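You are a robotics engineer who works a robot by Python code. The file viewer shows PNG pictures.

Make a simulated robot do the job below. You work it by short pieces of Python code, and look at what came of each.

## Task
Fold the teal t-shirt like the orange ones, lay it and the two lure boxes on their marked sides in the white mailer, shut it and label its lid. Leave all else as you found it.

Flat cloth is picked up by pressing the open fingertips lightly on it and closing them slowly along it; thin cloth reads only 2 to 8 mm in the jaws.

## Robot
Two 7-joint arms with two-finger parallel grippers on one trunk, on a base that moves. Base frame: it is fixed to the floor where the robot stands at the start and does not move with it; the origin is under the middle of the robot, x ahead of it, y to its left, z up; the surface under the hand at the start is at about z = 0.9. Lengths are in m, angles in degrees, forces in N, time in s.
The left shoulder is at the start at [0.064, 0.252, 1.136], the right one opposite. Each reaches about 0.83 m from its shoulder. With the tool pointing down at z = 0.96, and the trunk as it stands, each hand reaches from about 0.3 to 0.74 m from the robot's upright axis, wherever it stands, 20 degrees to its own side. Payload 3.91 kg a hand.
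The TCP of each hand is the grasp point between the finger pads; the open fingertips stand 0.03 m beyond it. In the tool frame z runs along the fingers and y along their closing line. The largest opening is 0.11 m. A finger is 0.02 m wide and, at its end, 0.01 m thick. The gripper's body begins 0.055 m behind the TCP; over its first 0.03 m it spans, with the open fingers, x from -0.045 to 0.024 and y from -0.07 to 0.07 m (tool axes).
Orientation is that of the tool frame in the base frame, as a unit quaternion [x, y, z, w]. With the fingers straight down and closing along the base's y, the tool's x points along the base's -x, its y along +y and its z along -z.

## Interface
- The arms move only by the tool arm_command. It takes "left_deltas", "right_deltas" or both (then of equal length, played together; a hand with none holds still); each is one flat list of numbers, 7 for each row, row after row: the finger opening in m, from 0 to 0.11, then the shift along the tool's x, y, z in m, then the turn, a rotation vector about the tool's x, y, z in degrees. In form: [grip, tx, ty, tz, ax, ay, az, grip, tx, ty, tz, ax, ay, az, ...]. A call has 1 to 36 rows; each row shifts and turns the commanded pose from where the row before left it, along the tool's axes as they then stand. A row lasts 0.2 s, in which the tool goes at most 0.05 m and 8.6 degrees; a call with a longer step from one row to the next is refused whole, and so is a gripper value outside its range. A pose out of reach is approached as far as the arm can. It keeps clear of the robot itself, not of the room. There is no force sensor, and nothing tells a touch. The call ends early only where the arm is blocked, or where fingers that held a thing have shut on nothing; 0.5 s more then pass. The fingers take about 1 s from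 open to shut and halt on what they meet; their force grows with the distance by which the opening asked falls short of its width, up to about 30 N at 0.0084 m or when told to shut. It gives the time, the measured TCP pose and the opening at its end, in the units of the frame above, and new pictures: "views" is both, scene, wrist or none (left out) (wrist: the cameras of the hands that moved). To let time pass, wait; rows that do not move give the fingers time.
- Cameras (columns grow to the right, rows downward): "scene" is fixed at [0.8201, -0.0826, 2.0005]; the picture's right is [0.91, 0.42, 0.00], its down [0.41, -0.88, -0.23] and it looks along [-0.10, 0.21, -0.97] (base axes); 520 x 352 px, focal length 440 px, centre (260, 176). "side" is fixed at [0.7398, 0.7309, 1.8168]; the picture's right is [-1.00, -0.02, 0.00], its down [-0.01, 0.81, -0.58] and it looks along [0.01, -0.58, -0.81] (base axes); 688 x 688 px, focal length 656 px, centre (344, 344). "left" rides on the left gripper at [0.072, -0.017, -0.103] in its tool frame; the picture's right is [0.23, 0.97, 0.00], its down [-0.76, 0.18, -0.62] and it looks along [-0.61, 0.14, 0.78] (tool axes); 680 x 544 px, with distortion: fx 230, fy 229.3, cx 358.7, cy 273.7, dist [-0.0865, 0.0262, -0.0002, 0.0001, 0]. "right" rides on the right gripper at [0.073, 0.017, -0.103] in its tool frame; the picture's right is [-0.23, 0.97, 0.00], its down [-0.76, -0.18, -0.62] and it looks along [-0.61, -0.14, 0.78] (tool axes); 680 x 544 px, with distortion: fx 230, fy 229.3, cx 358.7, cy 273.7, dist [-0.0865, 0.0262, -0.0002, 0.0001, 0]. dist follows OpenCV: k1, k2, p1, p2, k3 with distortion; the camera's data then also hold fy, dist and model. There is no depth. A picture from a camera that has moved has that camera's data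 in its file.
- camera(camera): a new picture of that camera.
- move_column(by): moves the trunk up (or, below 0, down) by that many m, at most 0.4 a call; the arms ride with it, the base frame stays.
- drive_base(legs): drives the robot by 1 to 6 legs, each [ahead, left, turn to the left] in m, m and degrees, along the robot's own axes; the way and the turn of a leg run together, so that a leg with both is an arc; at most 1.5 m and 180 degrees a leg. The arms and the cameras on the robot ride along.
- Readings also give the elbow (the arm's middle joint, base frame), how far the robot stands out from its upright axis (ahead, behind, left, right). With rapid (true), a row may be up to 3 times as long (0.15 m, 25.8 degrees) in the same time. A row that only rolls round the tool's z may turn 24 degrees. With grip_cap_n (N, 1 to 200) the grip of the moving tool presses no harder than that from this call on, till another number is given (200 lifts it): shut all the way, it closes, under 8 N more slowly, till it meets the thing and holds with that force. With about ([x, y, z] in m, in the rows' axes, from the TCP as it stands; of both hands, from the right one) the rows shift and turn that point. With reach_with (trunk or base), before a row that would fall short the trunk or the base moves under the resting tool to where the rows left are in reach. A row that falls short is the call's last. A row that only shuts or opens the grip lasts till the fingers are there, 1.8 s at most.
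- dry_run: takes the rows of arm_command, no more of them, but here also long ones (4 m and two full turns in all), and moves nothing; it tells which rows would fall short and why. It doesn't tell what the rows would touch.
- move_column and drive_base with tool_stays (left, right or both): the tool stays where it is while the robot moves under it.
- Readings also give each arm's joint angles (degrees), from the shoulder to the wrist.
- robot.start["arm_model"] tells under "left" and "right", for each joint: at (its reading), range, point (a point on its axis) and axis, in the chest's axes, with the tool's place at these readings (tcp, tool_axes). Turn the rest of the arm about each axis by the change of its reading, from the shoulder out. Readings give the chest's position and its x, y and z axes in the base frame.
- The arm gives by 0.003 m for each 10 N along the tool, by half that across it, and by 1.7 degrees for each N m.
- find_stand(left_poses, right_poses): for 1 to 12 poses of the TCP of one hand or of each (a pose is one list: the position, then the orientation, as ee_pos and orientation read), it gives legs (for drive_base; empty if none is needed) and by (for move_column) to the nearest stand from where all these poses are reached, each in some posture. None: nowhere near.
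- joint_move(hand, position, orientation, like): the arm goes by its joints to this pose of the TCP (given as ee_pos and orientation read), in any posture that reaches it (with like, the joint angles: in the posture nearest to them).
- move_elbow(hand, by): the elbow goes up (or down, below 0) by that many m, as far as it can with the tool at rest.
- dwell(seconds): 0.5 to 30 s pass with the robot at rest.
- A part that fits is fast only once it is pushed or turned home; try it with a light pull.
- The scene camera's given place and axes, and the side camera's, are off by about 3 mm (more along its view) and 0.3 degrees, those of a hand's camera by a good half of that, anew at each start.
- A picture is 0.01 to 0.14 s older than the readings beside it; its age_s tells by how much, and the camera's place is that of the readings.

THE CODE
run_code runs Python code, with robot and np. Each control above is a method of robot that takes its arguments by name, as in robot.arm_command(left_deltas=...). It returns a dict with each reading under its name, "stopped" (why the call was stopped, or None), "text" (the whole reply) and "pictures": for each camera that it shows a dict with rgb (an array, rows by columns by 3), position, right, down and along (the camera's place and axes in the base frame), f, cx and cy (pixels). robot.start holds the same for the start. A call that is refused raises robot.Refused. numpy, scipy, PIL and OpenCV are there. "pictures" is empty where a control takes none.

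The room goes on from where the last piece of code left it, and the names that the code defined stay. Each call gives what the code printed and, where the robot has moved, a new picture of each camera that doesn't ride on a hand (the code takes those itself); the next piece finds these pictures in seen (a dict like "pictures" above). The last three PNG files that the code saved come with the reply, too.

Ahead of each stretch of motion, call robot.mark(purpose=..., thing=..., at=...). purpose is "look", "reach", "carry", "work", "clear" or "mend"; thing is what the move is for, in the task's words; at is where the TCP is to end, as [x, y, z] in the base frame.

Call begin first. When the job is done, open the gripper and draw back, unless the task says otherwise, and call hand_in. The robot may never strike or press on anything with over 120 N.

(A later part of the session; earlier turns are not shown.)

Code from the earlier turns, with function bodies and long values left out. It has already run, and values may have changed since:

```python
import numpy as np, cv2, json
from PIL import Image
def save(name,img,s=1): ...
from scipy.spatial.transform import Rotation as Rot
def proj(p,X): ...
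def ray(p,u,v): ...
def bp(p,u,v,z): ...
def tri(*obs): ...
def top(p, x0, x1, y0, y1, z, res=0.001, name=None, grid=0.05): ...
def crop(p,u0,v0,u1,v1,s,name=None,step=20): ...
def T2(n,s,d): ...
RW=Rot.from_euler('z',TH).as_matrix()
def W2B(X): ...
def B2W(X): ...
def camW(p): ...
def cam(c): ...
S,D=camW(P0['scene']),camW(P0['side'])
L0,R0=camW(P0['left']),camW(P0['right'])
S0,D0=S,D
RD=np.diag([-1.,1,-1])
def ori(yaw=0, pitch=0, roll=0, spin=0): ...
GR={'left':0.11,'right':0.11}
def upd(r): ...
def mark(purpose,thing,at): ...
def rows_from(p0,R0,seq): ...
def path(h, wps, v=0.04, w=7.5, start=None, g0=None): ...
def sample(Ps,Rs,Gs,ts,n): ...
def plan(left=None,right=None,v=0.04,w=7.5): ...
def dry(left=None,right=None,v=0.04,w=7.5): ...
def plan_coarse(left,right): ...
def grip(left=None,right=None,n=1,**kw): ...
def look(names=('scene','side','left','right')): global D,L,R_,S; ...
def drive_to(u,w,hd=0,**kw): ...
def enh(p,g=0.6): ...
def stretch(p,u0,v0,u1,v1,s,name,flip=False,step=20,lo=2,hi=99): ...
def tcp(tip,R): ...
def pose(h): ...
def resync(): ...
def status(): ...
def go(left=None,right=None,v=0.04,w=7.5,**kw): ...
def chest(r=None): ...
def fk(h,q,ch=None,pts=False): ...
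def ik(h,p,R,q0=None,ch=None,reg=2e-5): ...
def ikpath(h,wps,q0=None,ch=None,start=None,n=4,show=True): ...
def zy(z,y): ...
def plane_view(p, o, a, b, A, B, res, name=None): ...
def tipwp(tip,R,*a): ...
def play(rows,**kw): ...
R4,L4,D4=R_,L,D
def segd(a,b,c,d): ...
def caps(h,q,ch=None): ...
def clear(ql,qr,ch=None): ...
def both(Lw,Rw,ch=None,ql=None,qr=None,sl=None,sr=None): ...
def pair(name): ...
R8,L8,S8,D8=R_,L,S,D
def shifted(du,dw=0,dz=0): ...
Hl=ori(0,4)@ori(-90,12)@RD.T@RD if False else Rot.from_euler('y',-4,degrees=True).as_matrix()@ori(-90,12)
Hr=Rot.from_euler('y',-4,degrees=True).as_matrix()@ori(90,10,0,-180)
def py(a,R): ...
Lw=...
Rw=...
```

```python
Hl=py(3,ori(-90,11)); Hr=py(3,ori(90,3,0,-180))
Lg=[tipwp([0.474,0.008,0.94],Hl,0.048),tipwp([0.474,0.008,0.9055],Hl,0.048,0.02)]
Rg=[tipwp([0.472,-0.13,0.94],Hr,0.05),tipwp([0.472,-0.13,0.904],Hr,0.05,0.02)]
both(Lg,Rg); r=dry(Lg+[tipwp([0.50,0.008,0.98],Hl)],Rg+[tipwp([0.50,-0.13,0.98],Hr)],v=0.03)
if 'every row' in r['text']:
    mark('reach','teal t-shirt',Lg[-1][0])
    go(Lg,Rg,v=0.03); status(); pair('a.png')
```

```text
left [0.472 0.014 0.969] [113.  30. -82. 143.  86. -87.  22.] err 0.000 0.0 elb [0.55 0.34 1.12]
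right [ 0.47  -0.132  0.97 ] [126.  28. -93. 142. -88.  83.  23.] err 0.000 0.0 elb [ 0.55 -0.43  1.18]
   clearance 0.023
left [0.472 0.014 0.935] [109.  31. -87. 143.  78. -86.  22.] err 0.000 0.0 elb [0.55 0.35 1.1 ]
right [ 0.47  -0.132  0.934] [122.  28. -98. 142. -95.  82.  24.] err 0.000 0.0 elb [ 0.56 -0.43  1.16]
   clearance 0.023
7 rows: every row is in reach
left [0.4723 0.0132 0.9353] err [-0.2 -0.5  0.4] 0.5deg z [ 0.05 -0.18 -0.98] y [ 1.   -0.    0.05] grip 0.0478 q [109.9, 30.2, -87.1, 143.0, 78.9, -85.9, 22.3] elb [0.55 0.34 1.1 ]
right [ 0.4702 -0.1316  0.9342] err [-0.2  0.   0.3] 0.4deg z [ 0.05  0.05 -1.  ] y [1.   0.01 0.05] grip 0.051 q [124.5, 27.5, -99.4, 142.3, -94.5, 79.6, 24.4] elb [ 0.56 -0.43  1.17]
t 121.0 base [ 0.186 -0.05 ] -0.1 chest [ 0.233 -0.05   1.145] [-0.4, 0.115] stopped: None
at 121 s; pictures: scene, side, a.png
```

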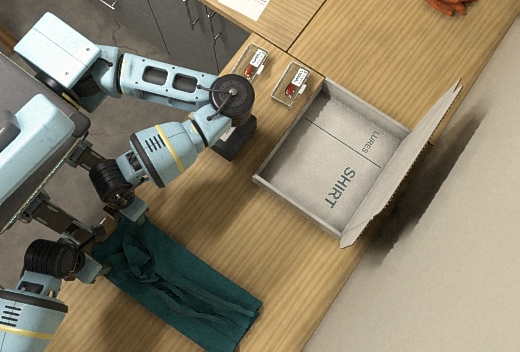

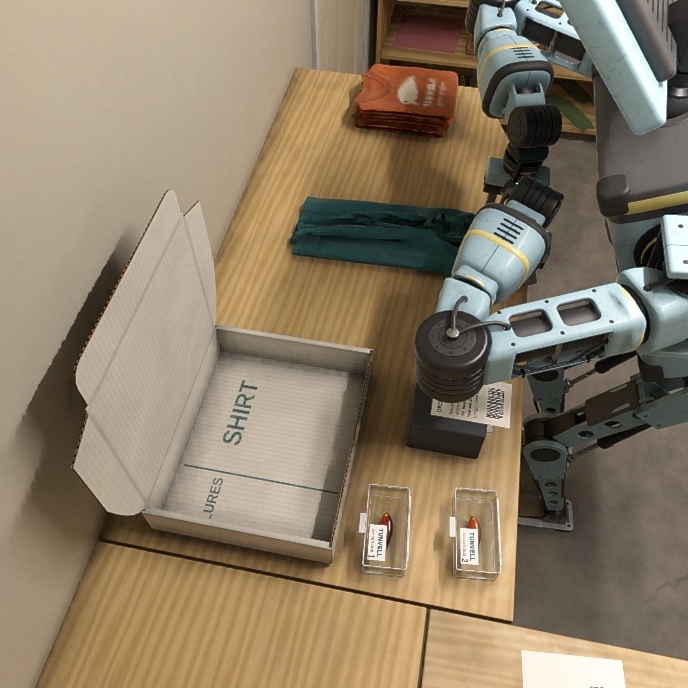

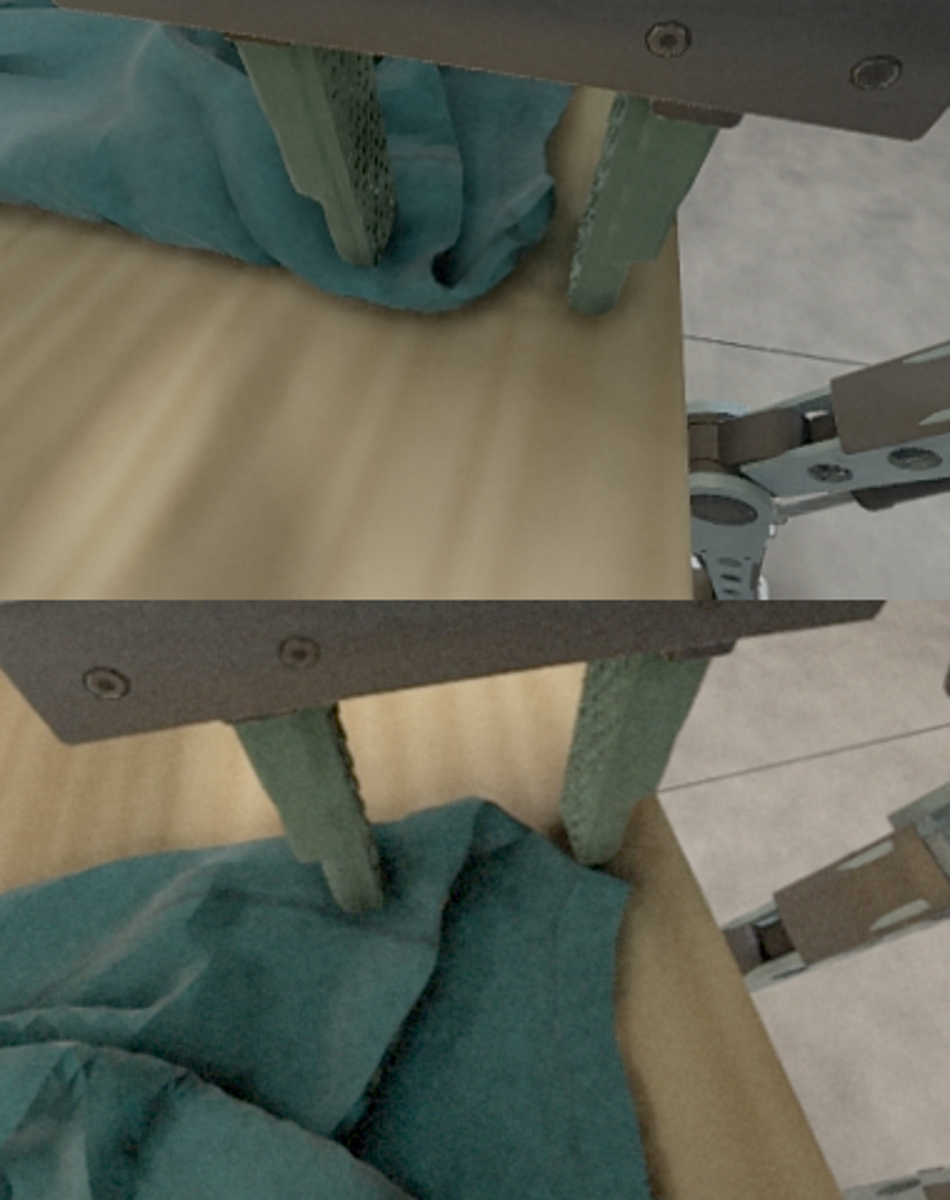

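```python
pl,Rl=pose('left'); pr,Rr=pose('right')
go([(pl+[0.001,0,-0.002],Rl)],[(pr+[0.001,0,-0.0025],Rr)]); status()
grip(left=0,right=0,n=2); status(); pair('a.png')
```

```text
left [0.4723 0.0131 0.935 ] err [-1.2 -0.6  2.1] 0.6deg z [ 0.06 -0.18 -0.98] y [ 1.   -0.    0.06] grip 0.0478 q [109.8, 30.3, -87.2, 143.1, 78.5, -85.8, 22.2] elb [0.55 0.34 1.1 ]
right [ 0.4709 -0.1316  0.9322] err [-0.5 -0.1  0.8] 0.3deg z [ 0.05  0.05 -1.  ] y [1.   0.01 0.05] grip 0.051 q [124.2, 27.6, -99.7, 142.1, -95.0, 79.5, 24.1] elb [ 0.56 -0.43  1.17]
t 121.7 base [ 0.186 -0.05 ] -0.1 chest [ 0.233 -0.05   1.145] [-0.4, 0.115] stopped: None
left [0.4751 0.0134 0.9359] err [ 1.6 -0.3  3. ] 0.9deg z [ 0.06 -0.19 -0.98] y [ 1.   -0.    0.07] grip 0.0083 q [110.0, 30.3, -87.1, 143.0, 78.3, -86.0, 22.1] elb [0.55 0.34 1.1 ]
right [ 0.4716 -0.1316  0.9323] err [ 0.2 -0.   0.9] 0.5deg z [ 0.06  0.06 -1.  ] y [1.   0.01 0.06] grip 0.007 q [124.2, 27.6, -99.6, 142.3, -95.4, 79.6, 24.4] elb [ 0.56 -0.43  1.17]
t 127.3 base [ 0.186 -0.05 ] -0.1 chest [ 0.233 -0.05   1.145] [-0.4, 0.115] stopped: None
at 127 s; pictures: scene, side, a.png
```

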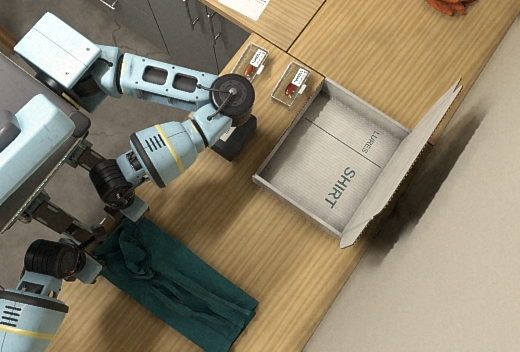

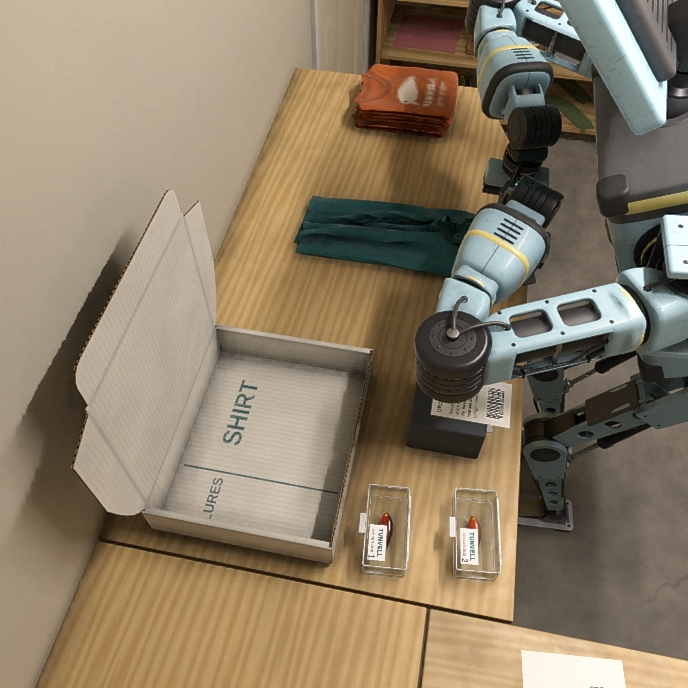

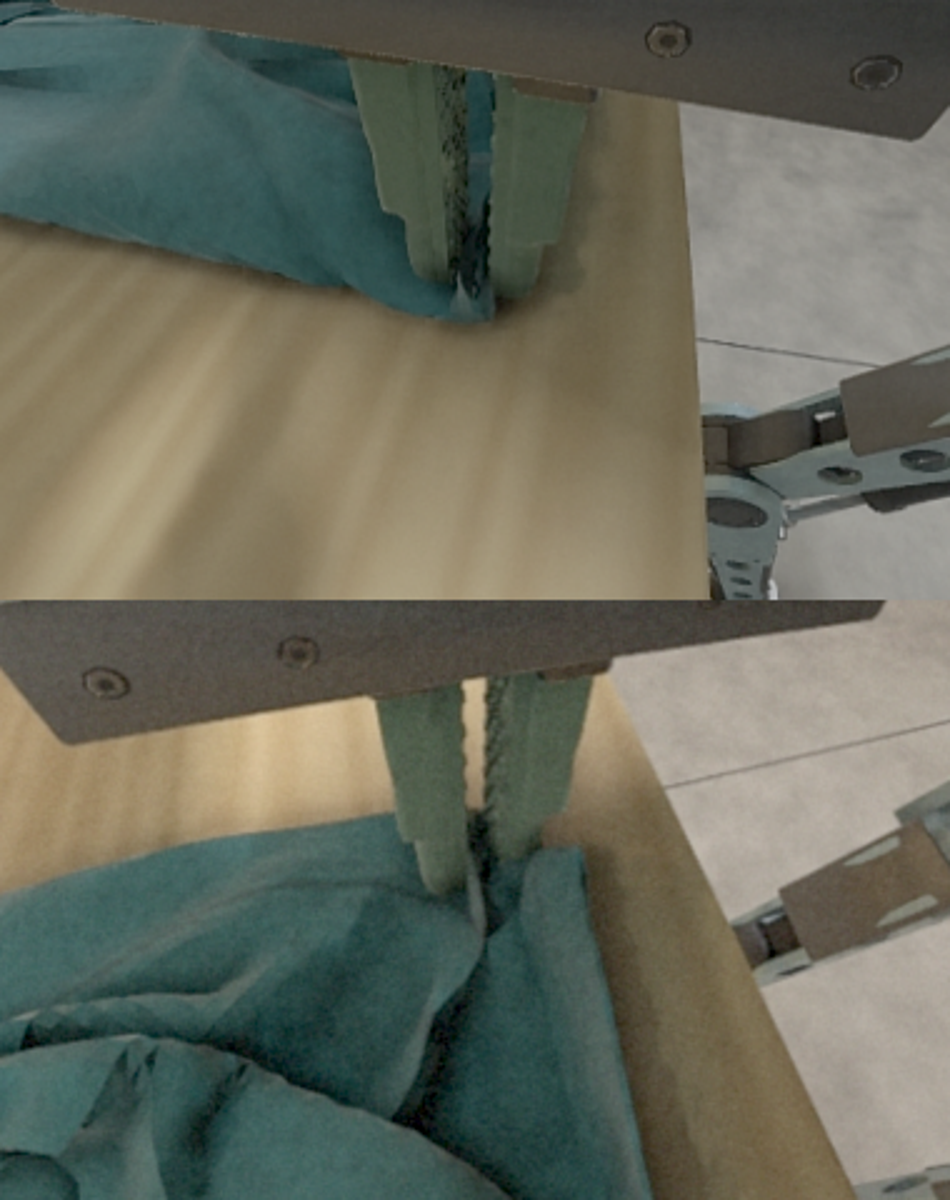

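```python
Hl2=ori(-90,12); Hr2=ori(90,8,0,-180)
Lw=[tipwp([0.505,0.008,0.985],Hl),tipwp([0.575,0.009,1.05],py(2,Hl2)),tipwp([0.67,0.01,1.072],py(-3,Hl2)),tipwp([0.76,0.011,1.04],py(-8,Hl2)),tipwp([0.815,0.012,0.985],py(-6,Hl2))]
Rw=[tipwp([0.503,-0.13,0.985],Hr),tipwp([0.573,-0.13,1.05],py(2,Hr2)),tipwp([0.668,-0.129,1.072],py(-3,Hr2)),tipwp([0.758,-0.128,1.04],py(-8,Hr2)),tipwp([0.813,-0.127,0.985],py(-6,Hr2))]
r=dry(Lw,Rw,v=0.028)
if 'every row' in r['text']:
    mark('work','teal t-shirt',[0.84,-0.06,0.965])
    go(Lw,Rw,v=0.028); status(); look()
    top(enh(S),0.55,1.0,-0.25,0.15,0.925,0.0005,'a.png',0.025)
    Image.fromarray(np.vstack([enh(L)['rgb'][0:340][::-1,::-1],enh(R_)['rgb'][0:340][::-1,::-1]])).resize((1360,1360)).save('c.png')
```

```text
17 rows: every row is in reach
left [0.8177 0.0179 1.0142] err [-0.3 -0.4  0. ] 0.7deg z [-0.1  -0.2  -0.98] y [ 0.99  0.   -0.1 ] grip 0.0038 q [117.6, 9.3, -78.4, 49.2, 95.6, -96.5, -48.1] elb [0.58 0.23 1.15]
right [ 0.8147 -0.1307  1.0159] err [-1.4  0.5  1.4] 0.1deg z [-0.1   0.14 -0.98] y [ 0.99  0.   -0.1 ] grip 0.0067 q [122.7, 9.8, -90.0, 49.7, -76.1, 94.1, -49.0] elb [ 0.58 -0.33  1.18]
t 131.3 base [ 0.185 -0.05 ] -0.1 chest [ 0.232 -0.05   1.148] [-0.4, 0.115] stopped: None
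at 131 s; pictures: scene, side, a.png, c.png
```

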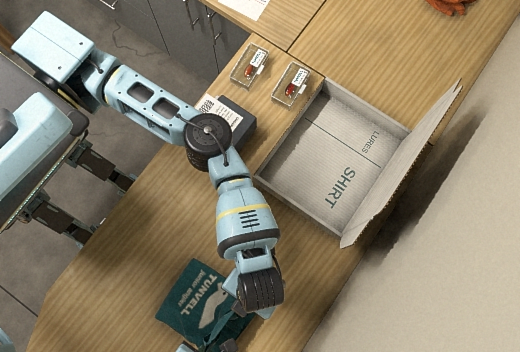

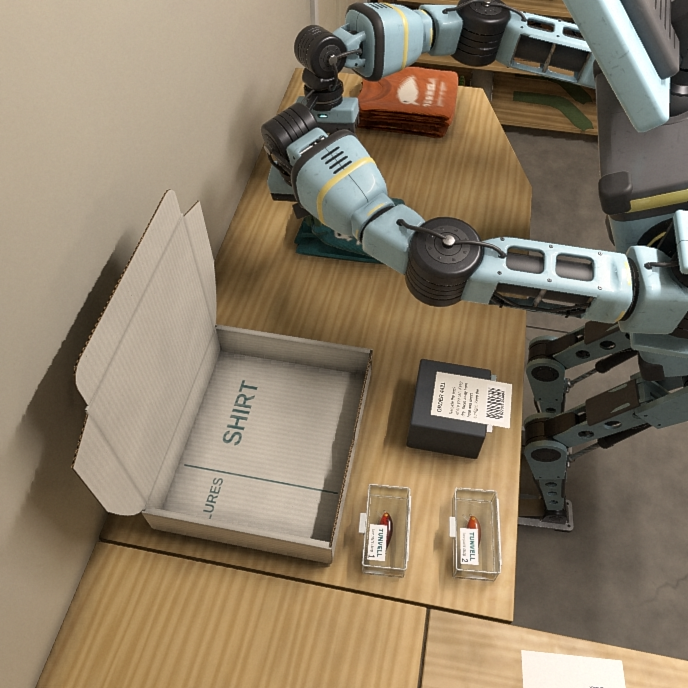

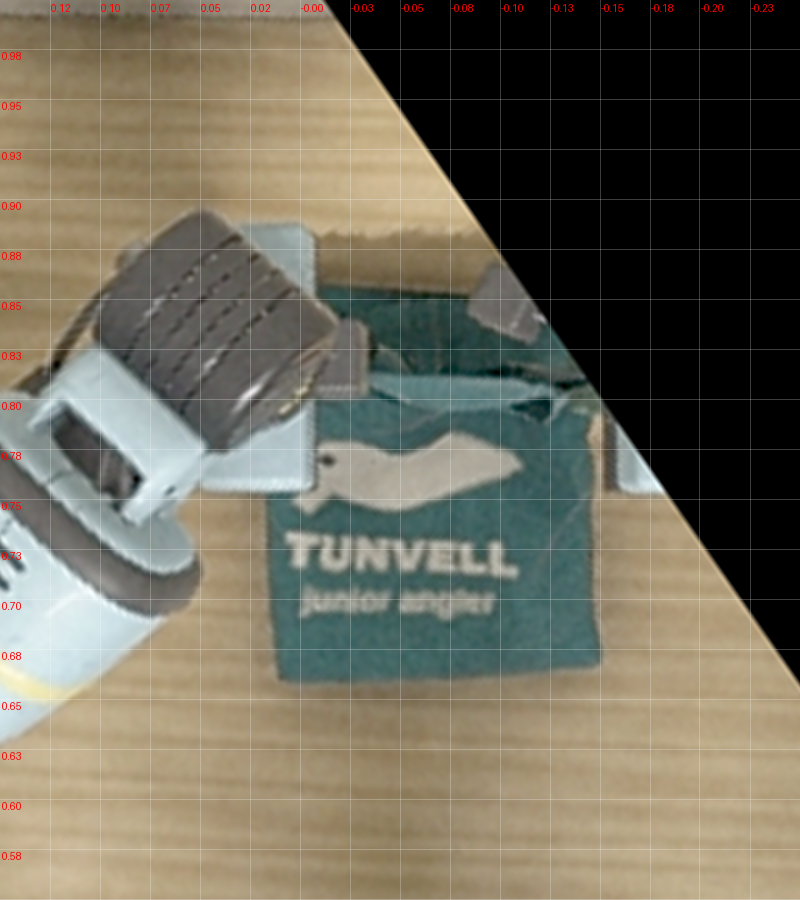

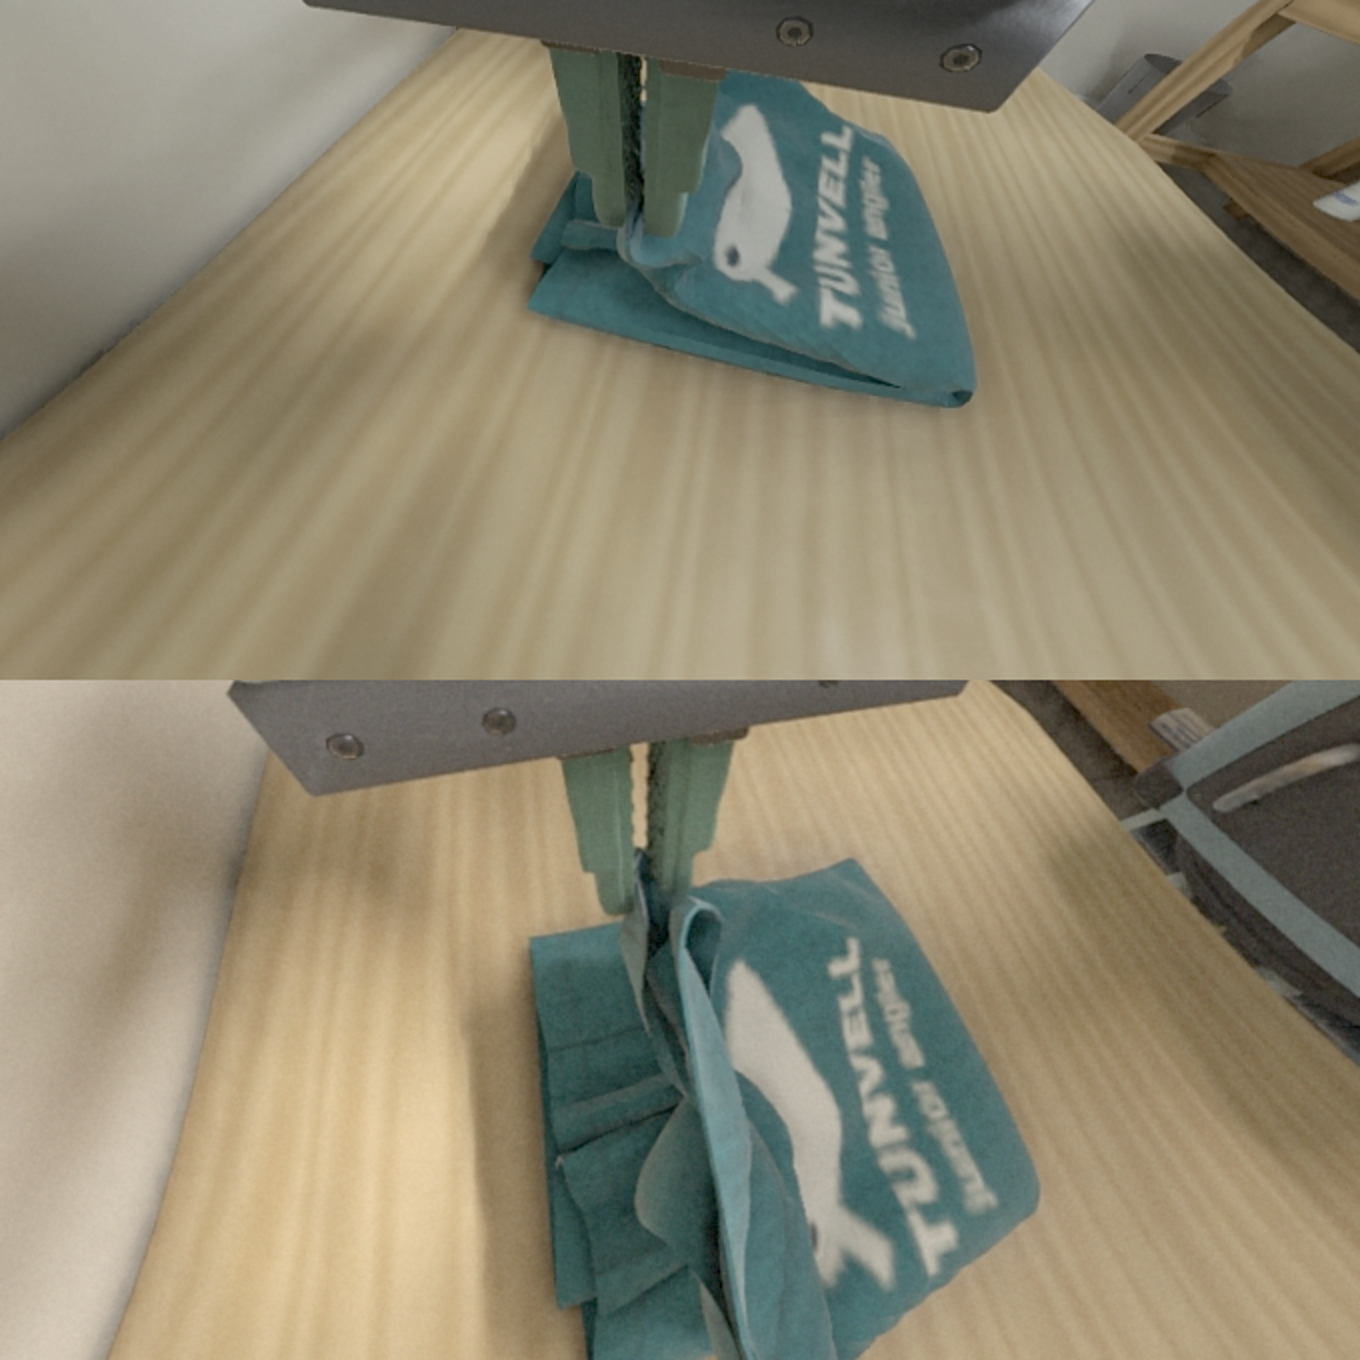

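```python
Lw=[tipwp([0.84,0.013,0.955],py(-4,Hl2)),tipwp([0.848,0.013,0.925],py(-3,Hl2))]
Rw=[tipwp([0.838,-0.127,0.955],py(-4,Hr2)),tipwp([0.846,-0.127,0.925],py(-3,Hr2))]
r=dry(Lw,Rw,v=0.02)
if 'every row' in r['text']:
    go(Lw,Rw,v=0.02); status(); look()
    top(enh(S),0.55,1.0,-0.25,0.15,0.925,0.0005,'a.png',0.025)
    Image.fromarray(np.vstack([enh(L)['rgb'][0:340][::-1,::-1],enh(R_)['rgb'][0:340][::-1,::-1]])).resize((1360,1360)).save('c.png')
```

```text
4 rows: every row is in reach
left [0.8497 0.0194 0.9534] err [ 0.2  0.2 -0.9] 0.3deg z [-0.05 -0.2  -0.98] y [ 1.   -0.   -0.05] grip 0.0038 q [113.1, 4.7, -79.2, 37.9, 90.9, -89.6, -56.8] elb [0.58 0.2  1.12]
right [ 0.8468 -0.1303  0.9564] err [-0.8  0.8  1.7] 0.2deg z [-0.05  0.14 -0.99] y [ 1.    0.   -0.05] grip 0.0067 q [117.6, 4.8, -91.8, 38.5, -79.9, 87.8, -56.4] elb [ 0.58 -0.3   1.14]
t 132.8 base [ 0.186 -0.05 ] -0.1 chest [ 0.232 -0.05   1.148] [-0.4, 0.115] stopped: None
at 133 s; pictures: scene, side, a.png, c.png
```

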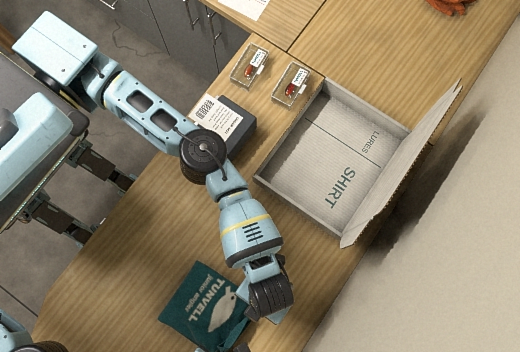

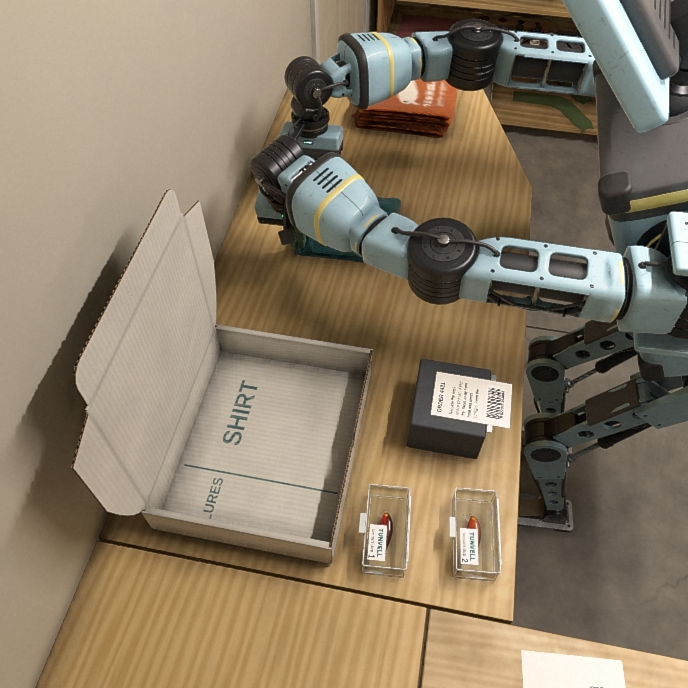

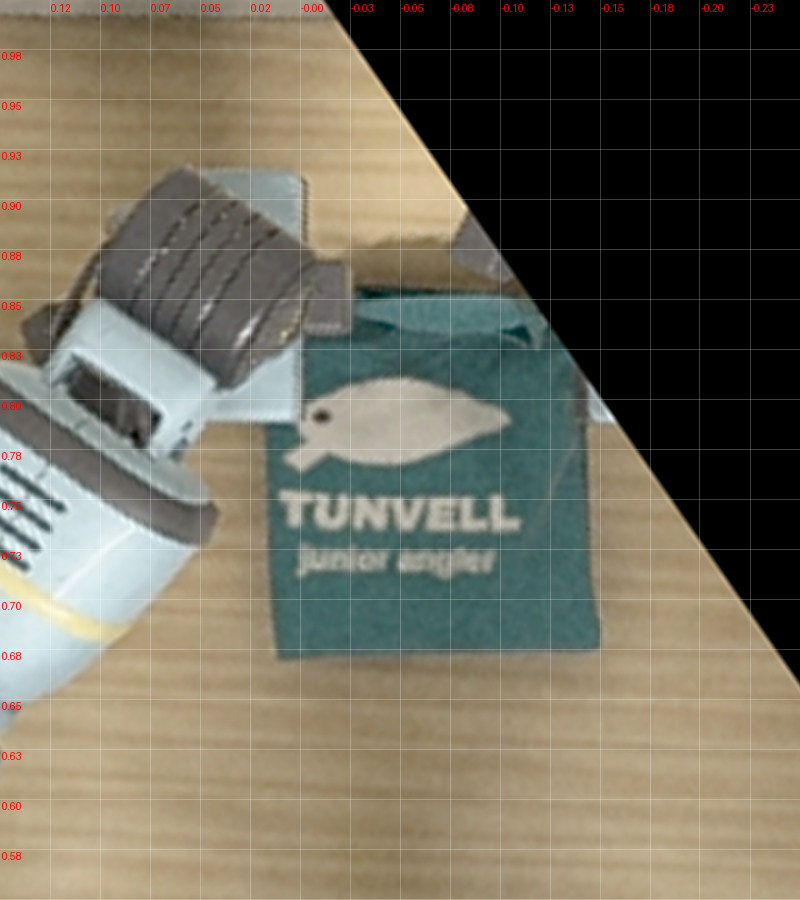

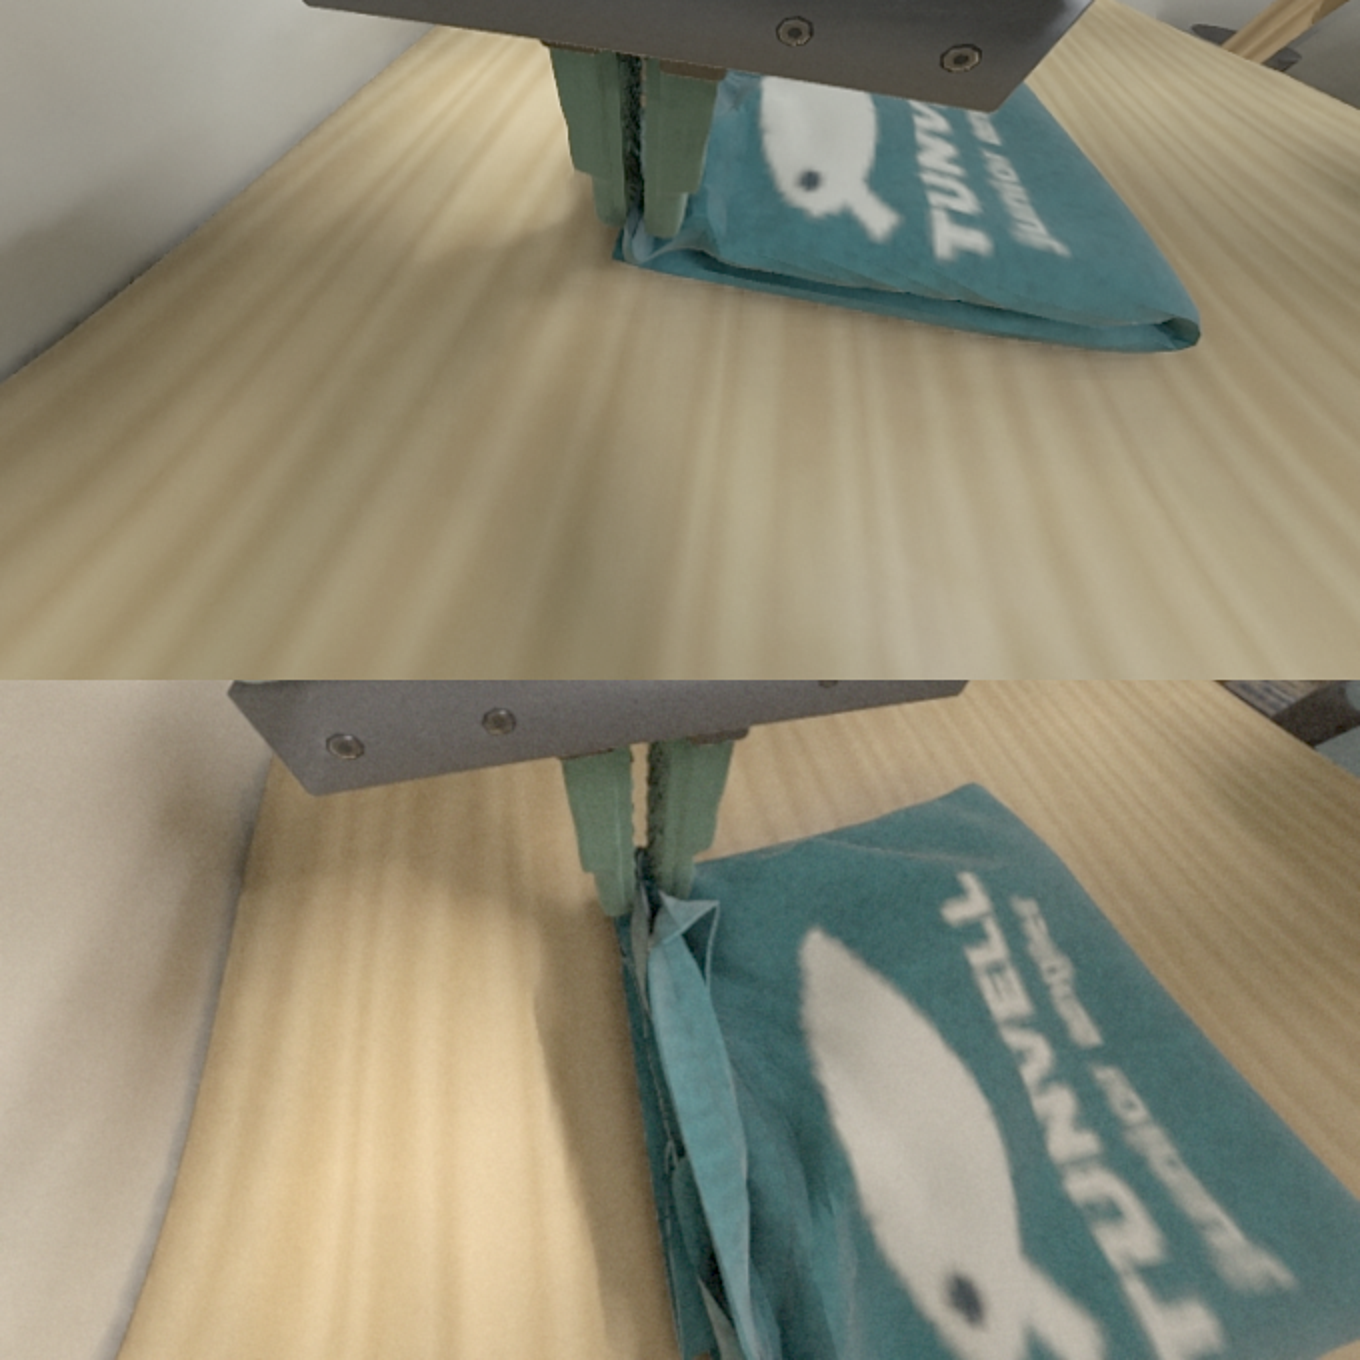

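```python
Lw=[tipwp([0.872,0.004,0.928],py(4,Hl2),0.018),tipwp([0.897,0.0,0.926],py(12,Hl2),0.018),tipwp([0.90,0.01,0.975],py(14,Hl2),0.025)]
Rw=[tipwp([0.87,-0.119,0.927],py(4,Hr2),0.02),tipwp([0.895,-0.116,0.925],py(12,Hr2),0.02),tipwp([0.90,-0.125,0.975],py(14,Hr2),0.025)]
GR['left']=0.018;GR['right']=0.02
r=dry(Lw,Rw,v=0.015); GR['left']=0;GR['right']=0
if 'every row' in r['text']:
    mark('work','teal t-shirt collar',[0.89,-0.06,0.96])
    grip(left=0.018,right=0.02)
    go(Lw,Rw,v=0.015); status(); look()
    top(enh(S),0.55,1.0,-0.25,0.15,0.925,0.0005,'a.png',0.025)
    Image.fromarray(np.vstack([enh(L)['rgb'][0:340][::-1,::-1],enh(R_)['rgb'][0:340][::-1,::-1]])).resize((1360,1360)).save('c.png')
```

```text
7 rows: every row is in reach
left [0.8929 0.0158 1.004 ] err [ 0.  -0.4  0.5] 0.6deg z [ 0.24 -0.2  -0.95] y [ 0.97 -0.    0.24] grip 0.025 q [118.8, 7.2, -82.4, 44.0, 86.6, -78.8, -54.8] elb [0.59 0.21 1.15]
right [ 0.8921 -0.1281  1.0052] err [-0.7  1.   1.4] 0.3deg z [ 0.24  0.13 -0.96] y [0.97 0.   0.24] grip 0.0234 q [122.8, 6.9, -92.4, 43.8, -86.8, 77.2, -54.1] elb [ 0.58 -0.31  1.17]
t 139.1 base [ 0.186 -0.05 ] -0.1 chest [ 0.233 -0.051  1.144] [-0.4, 0.115] stopped: None
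at 139 s; pictures: scene, side, a.png, c.png
```

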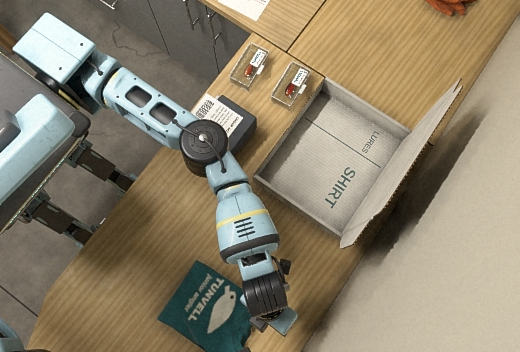

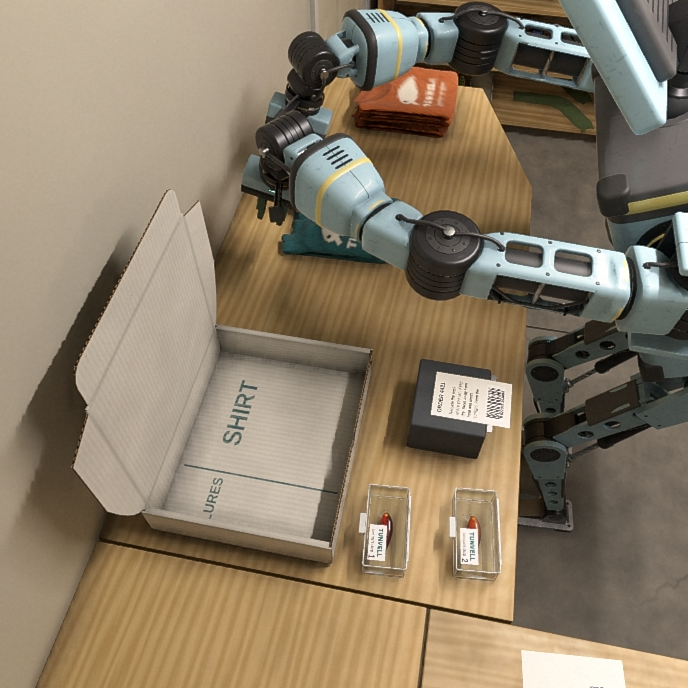

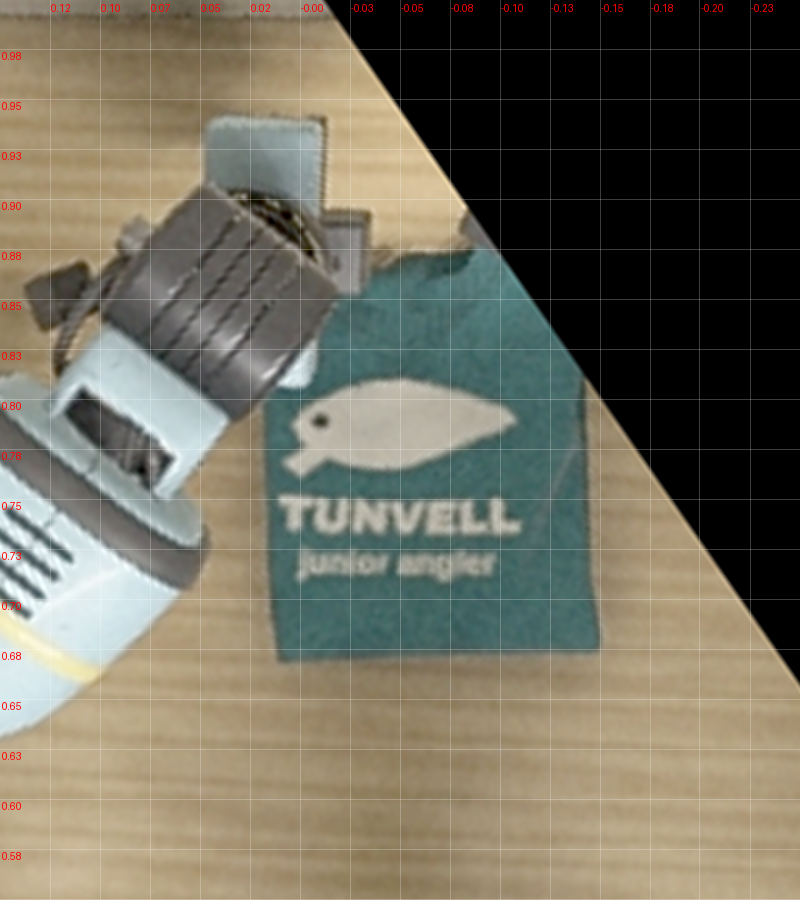

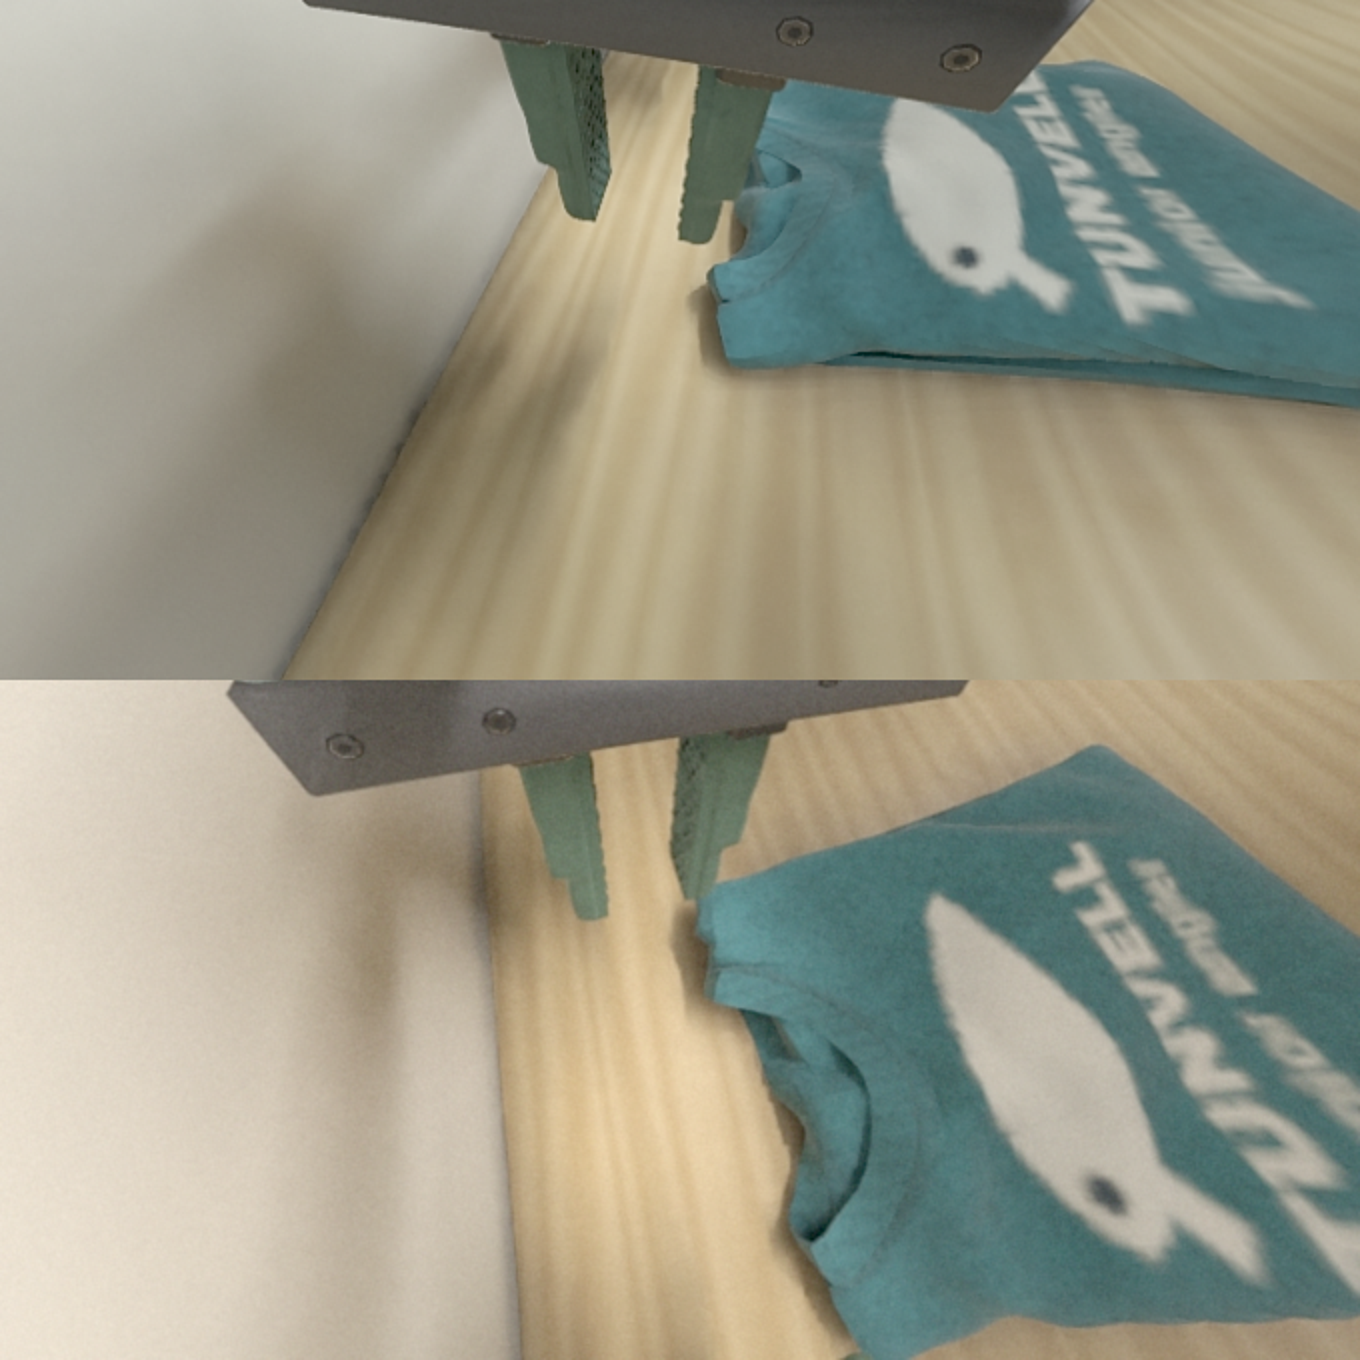

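```python
top(enh(L0),-0.4,1.05,0.45,1.35,0.9,0.0015,'a.png',0.1)
crop(enh(R4),480,200,680,420,5,'b.png') if False else None
print('cab corner',tri((S0,218,73),(L0,439,204)) if False else '')
# cabinet front and handles from the start pictures
print('floor edge',bp(L0,440,203,0.0),bp(L0,575,2,0.0))
print('counter edge',bp(L0,680,196,0.9),bp(L0,543,312,0.9))
for px in[(580,161),(656,181),(541,196),(596,229)]:
    d=ray(L0,*px); print(px,[(L0['position']+d*(w-L0['position'][1])/d[1]).round(3) for w in(0.6,)])
crop(enh(S0),120,0,300,110,7,'b.png',10)
print(robot.find_stand(left_poses=[[*W2B([0.9,0.56,1.15]),*Rot.from_matrix(RW@ori(0,40)).as_quat()]],right_poses=[[*W2B([0.9,0.26,1.15]),*Rot.from_matrix(RW@ori(0,40)).as_quat()]])['text'])
```

```text
cab corner 
floor edge [0.50417509 0.71352464 0.        ] [-0.29354306  0.71887762  0.        ]
counter edge [0.17901669 0.57528968 0.9       ] [0.41865038 0.60548571 0.9       ]
(580, 161) [array([0.161, 0.6  , 0.693])]
(656, 181) [array([0.163, 0.6  , 0.842])]
(541, 196) [array([0.25 , 0.6  , 0.677])]
(596, 229) [array([0.253, 0.6  , 0.841])]
legs: [[0.15, 0.3, 0.0]]
by: 0.0
at 139 s; pictures: scene, side, a.png, b.png
```

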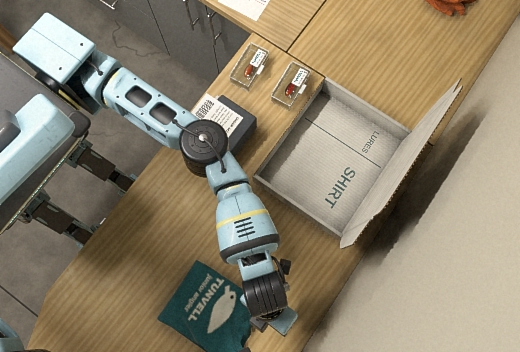

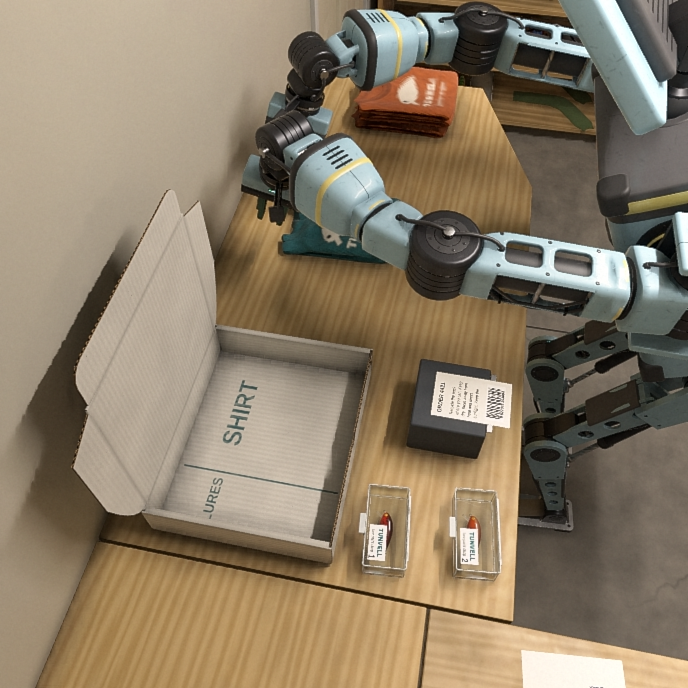

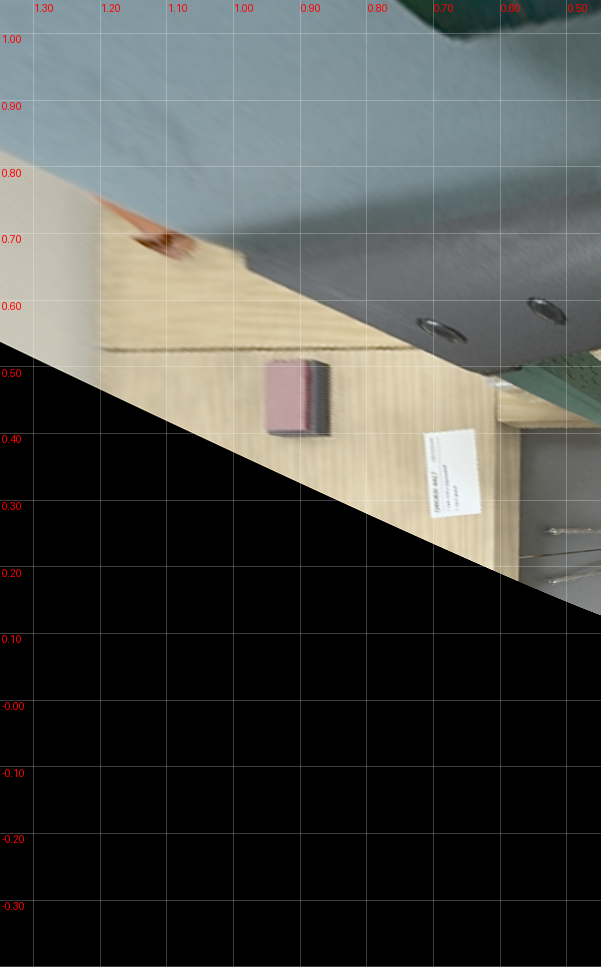

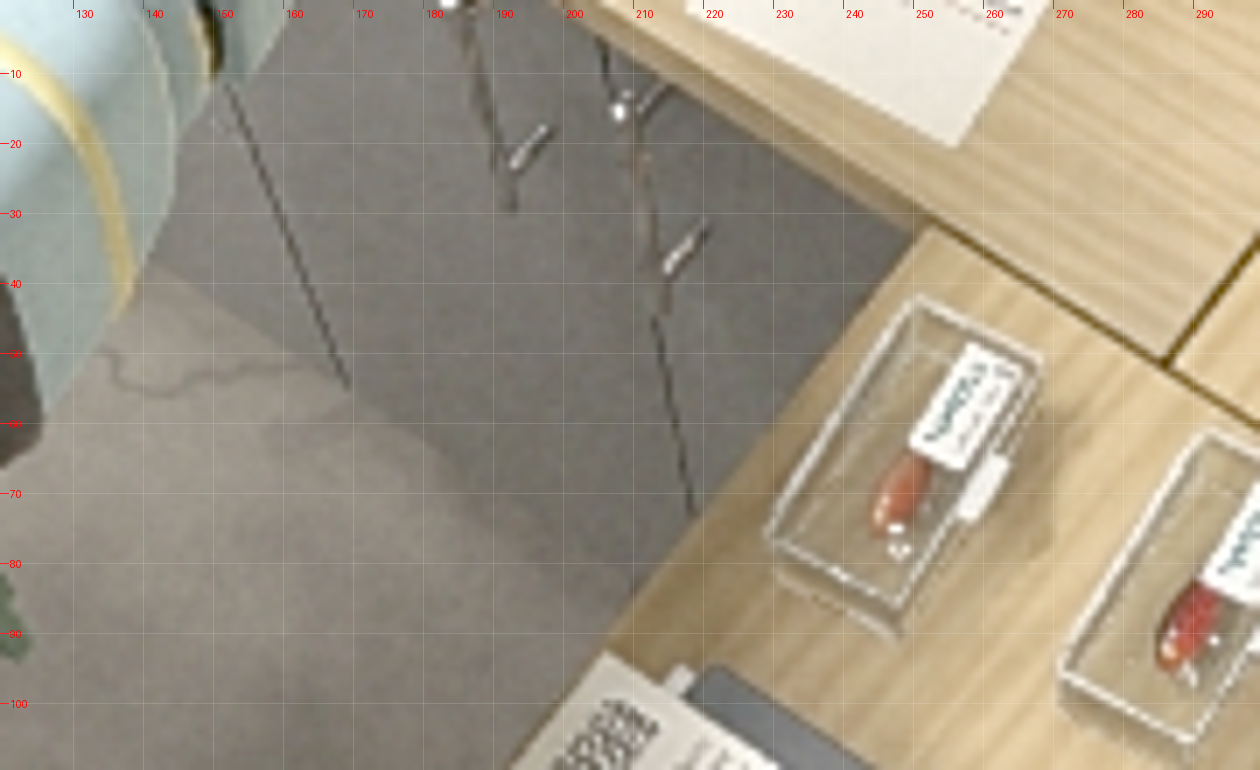

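```python
Hl=py(7,Hl2); Hr=py(7,Hr2)
Lw=[tipwp([0.80,0.008,0.985],py(10,Hl2),0.035),tipwp([0.681,-0.002,0.955],Hl,0.042)]
Rw=[tipwp([0.80,-0.132,0.985],py(10,Hr2),0.035),tipwp([0.683,-0.136,0.955],Hr,0.042)]
r=dry(Lw,Rw)
if 'every row' in r['text']:
    mark('reach','folded teal t-shirt',Lw[-1][0])
    go(Lw,Rw); status(); look()
    a=top(enh(L),0.62,0.8,-0.2,0.08,0.91,0.0003,None,0.025); b=top(enh(R_),0.62,0.8,-0.2,0.08,0.91,0.0003,None,0.025)
    Image.fromarray(np.vstack([np.array(a),np.array(b)])).save('b.png')
    Image.fromarray(np.vstack([enh(L)['rgb'][0:340][::-1,::-1],enh(R_)['rgb'][0:340][::-1,::-1]])).resize((1360,1360)).save('c.png')
```

```text
6 rows: every row is in reach
left [0.6772 0.0046 0.9831] err [-0.2  0.3 -1. ] 0.6deg z [ 0.13 -0.2  -0.97] y [0.99 0.01 0.13] grip 0.0429 q [116.5, 28.8, -84.0, 106.3, 86.6, -82.6, -12.7] elb [0.56 0.33 1.14]
right [ 0.679  -0.1396  0.985 ] err [-0.4  0.6  0.5] 0.5deg z [ 0.13  0.14 -0.98] y [0.99 0.   0.13] grip 0.0403 q [126.2, 32.0, -95.1, 107.5, -87.7, 78.0, -15.1] elb [ 0.55 -0.45  1.18]
t 140.8 base [ 0.186 -0.05 ] -0.1 chest [ 0.234 -0.05   1.144] [-0.4, 0.115] stopped: None
at 141 s; pictures: scene, side, b.png, c.png
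```

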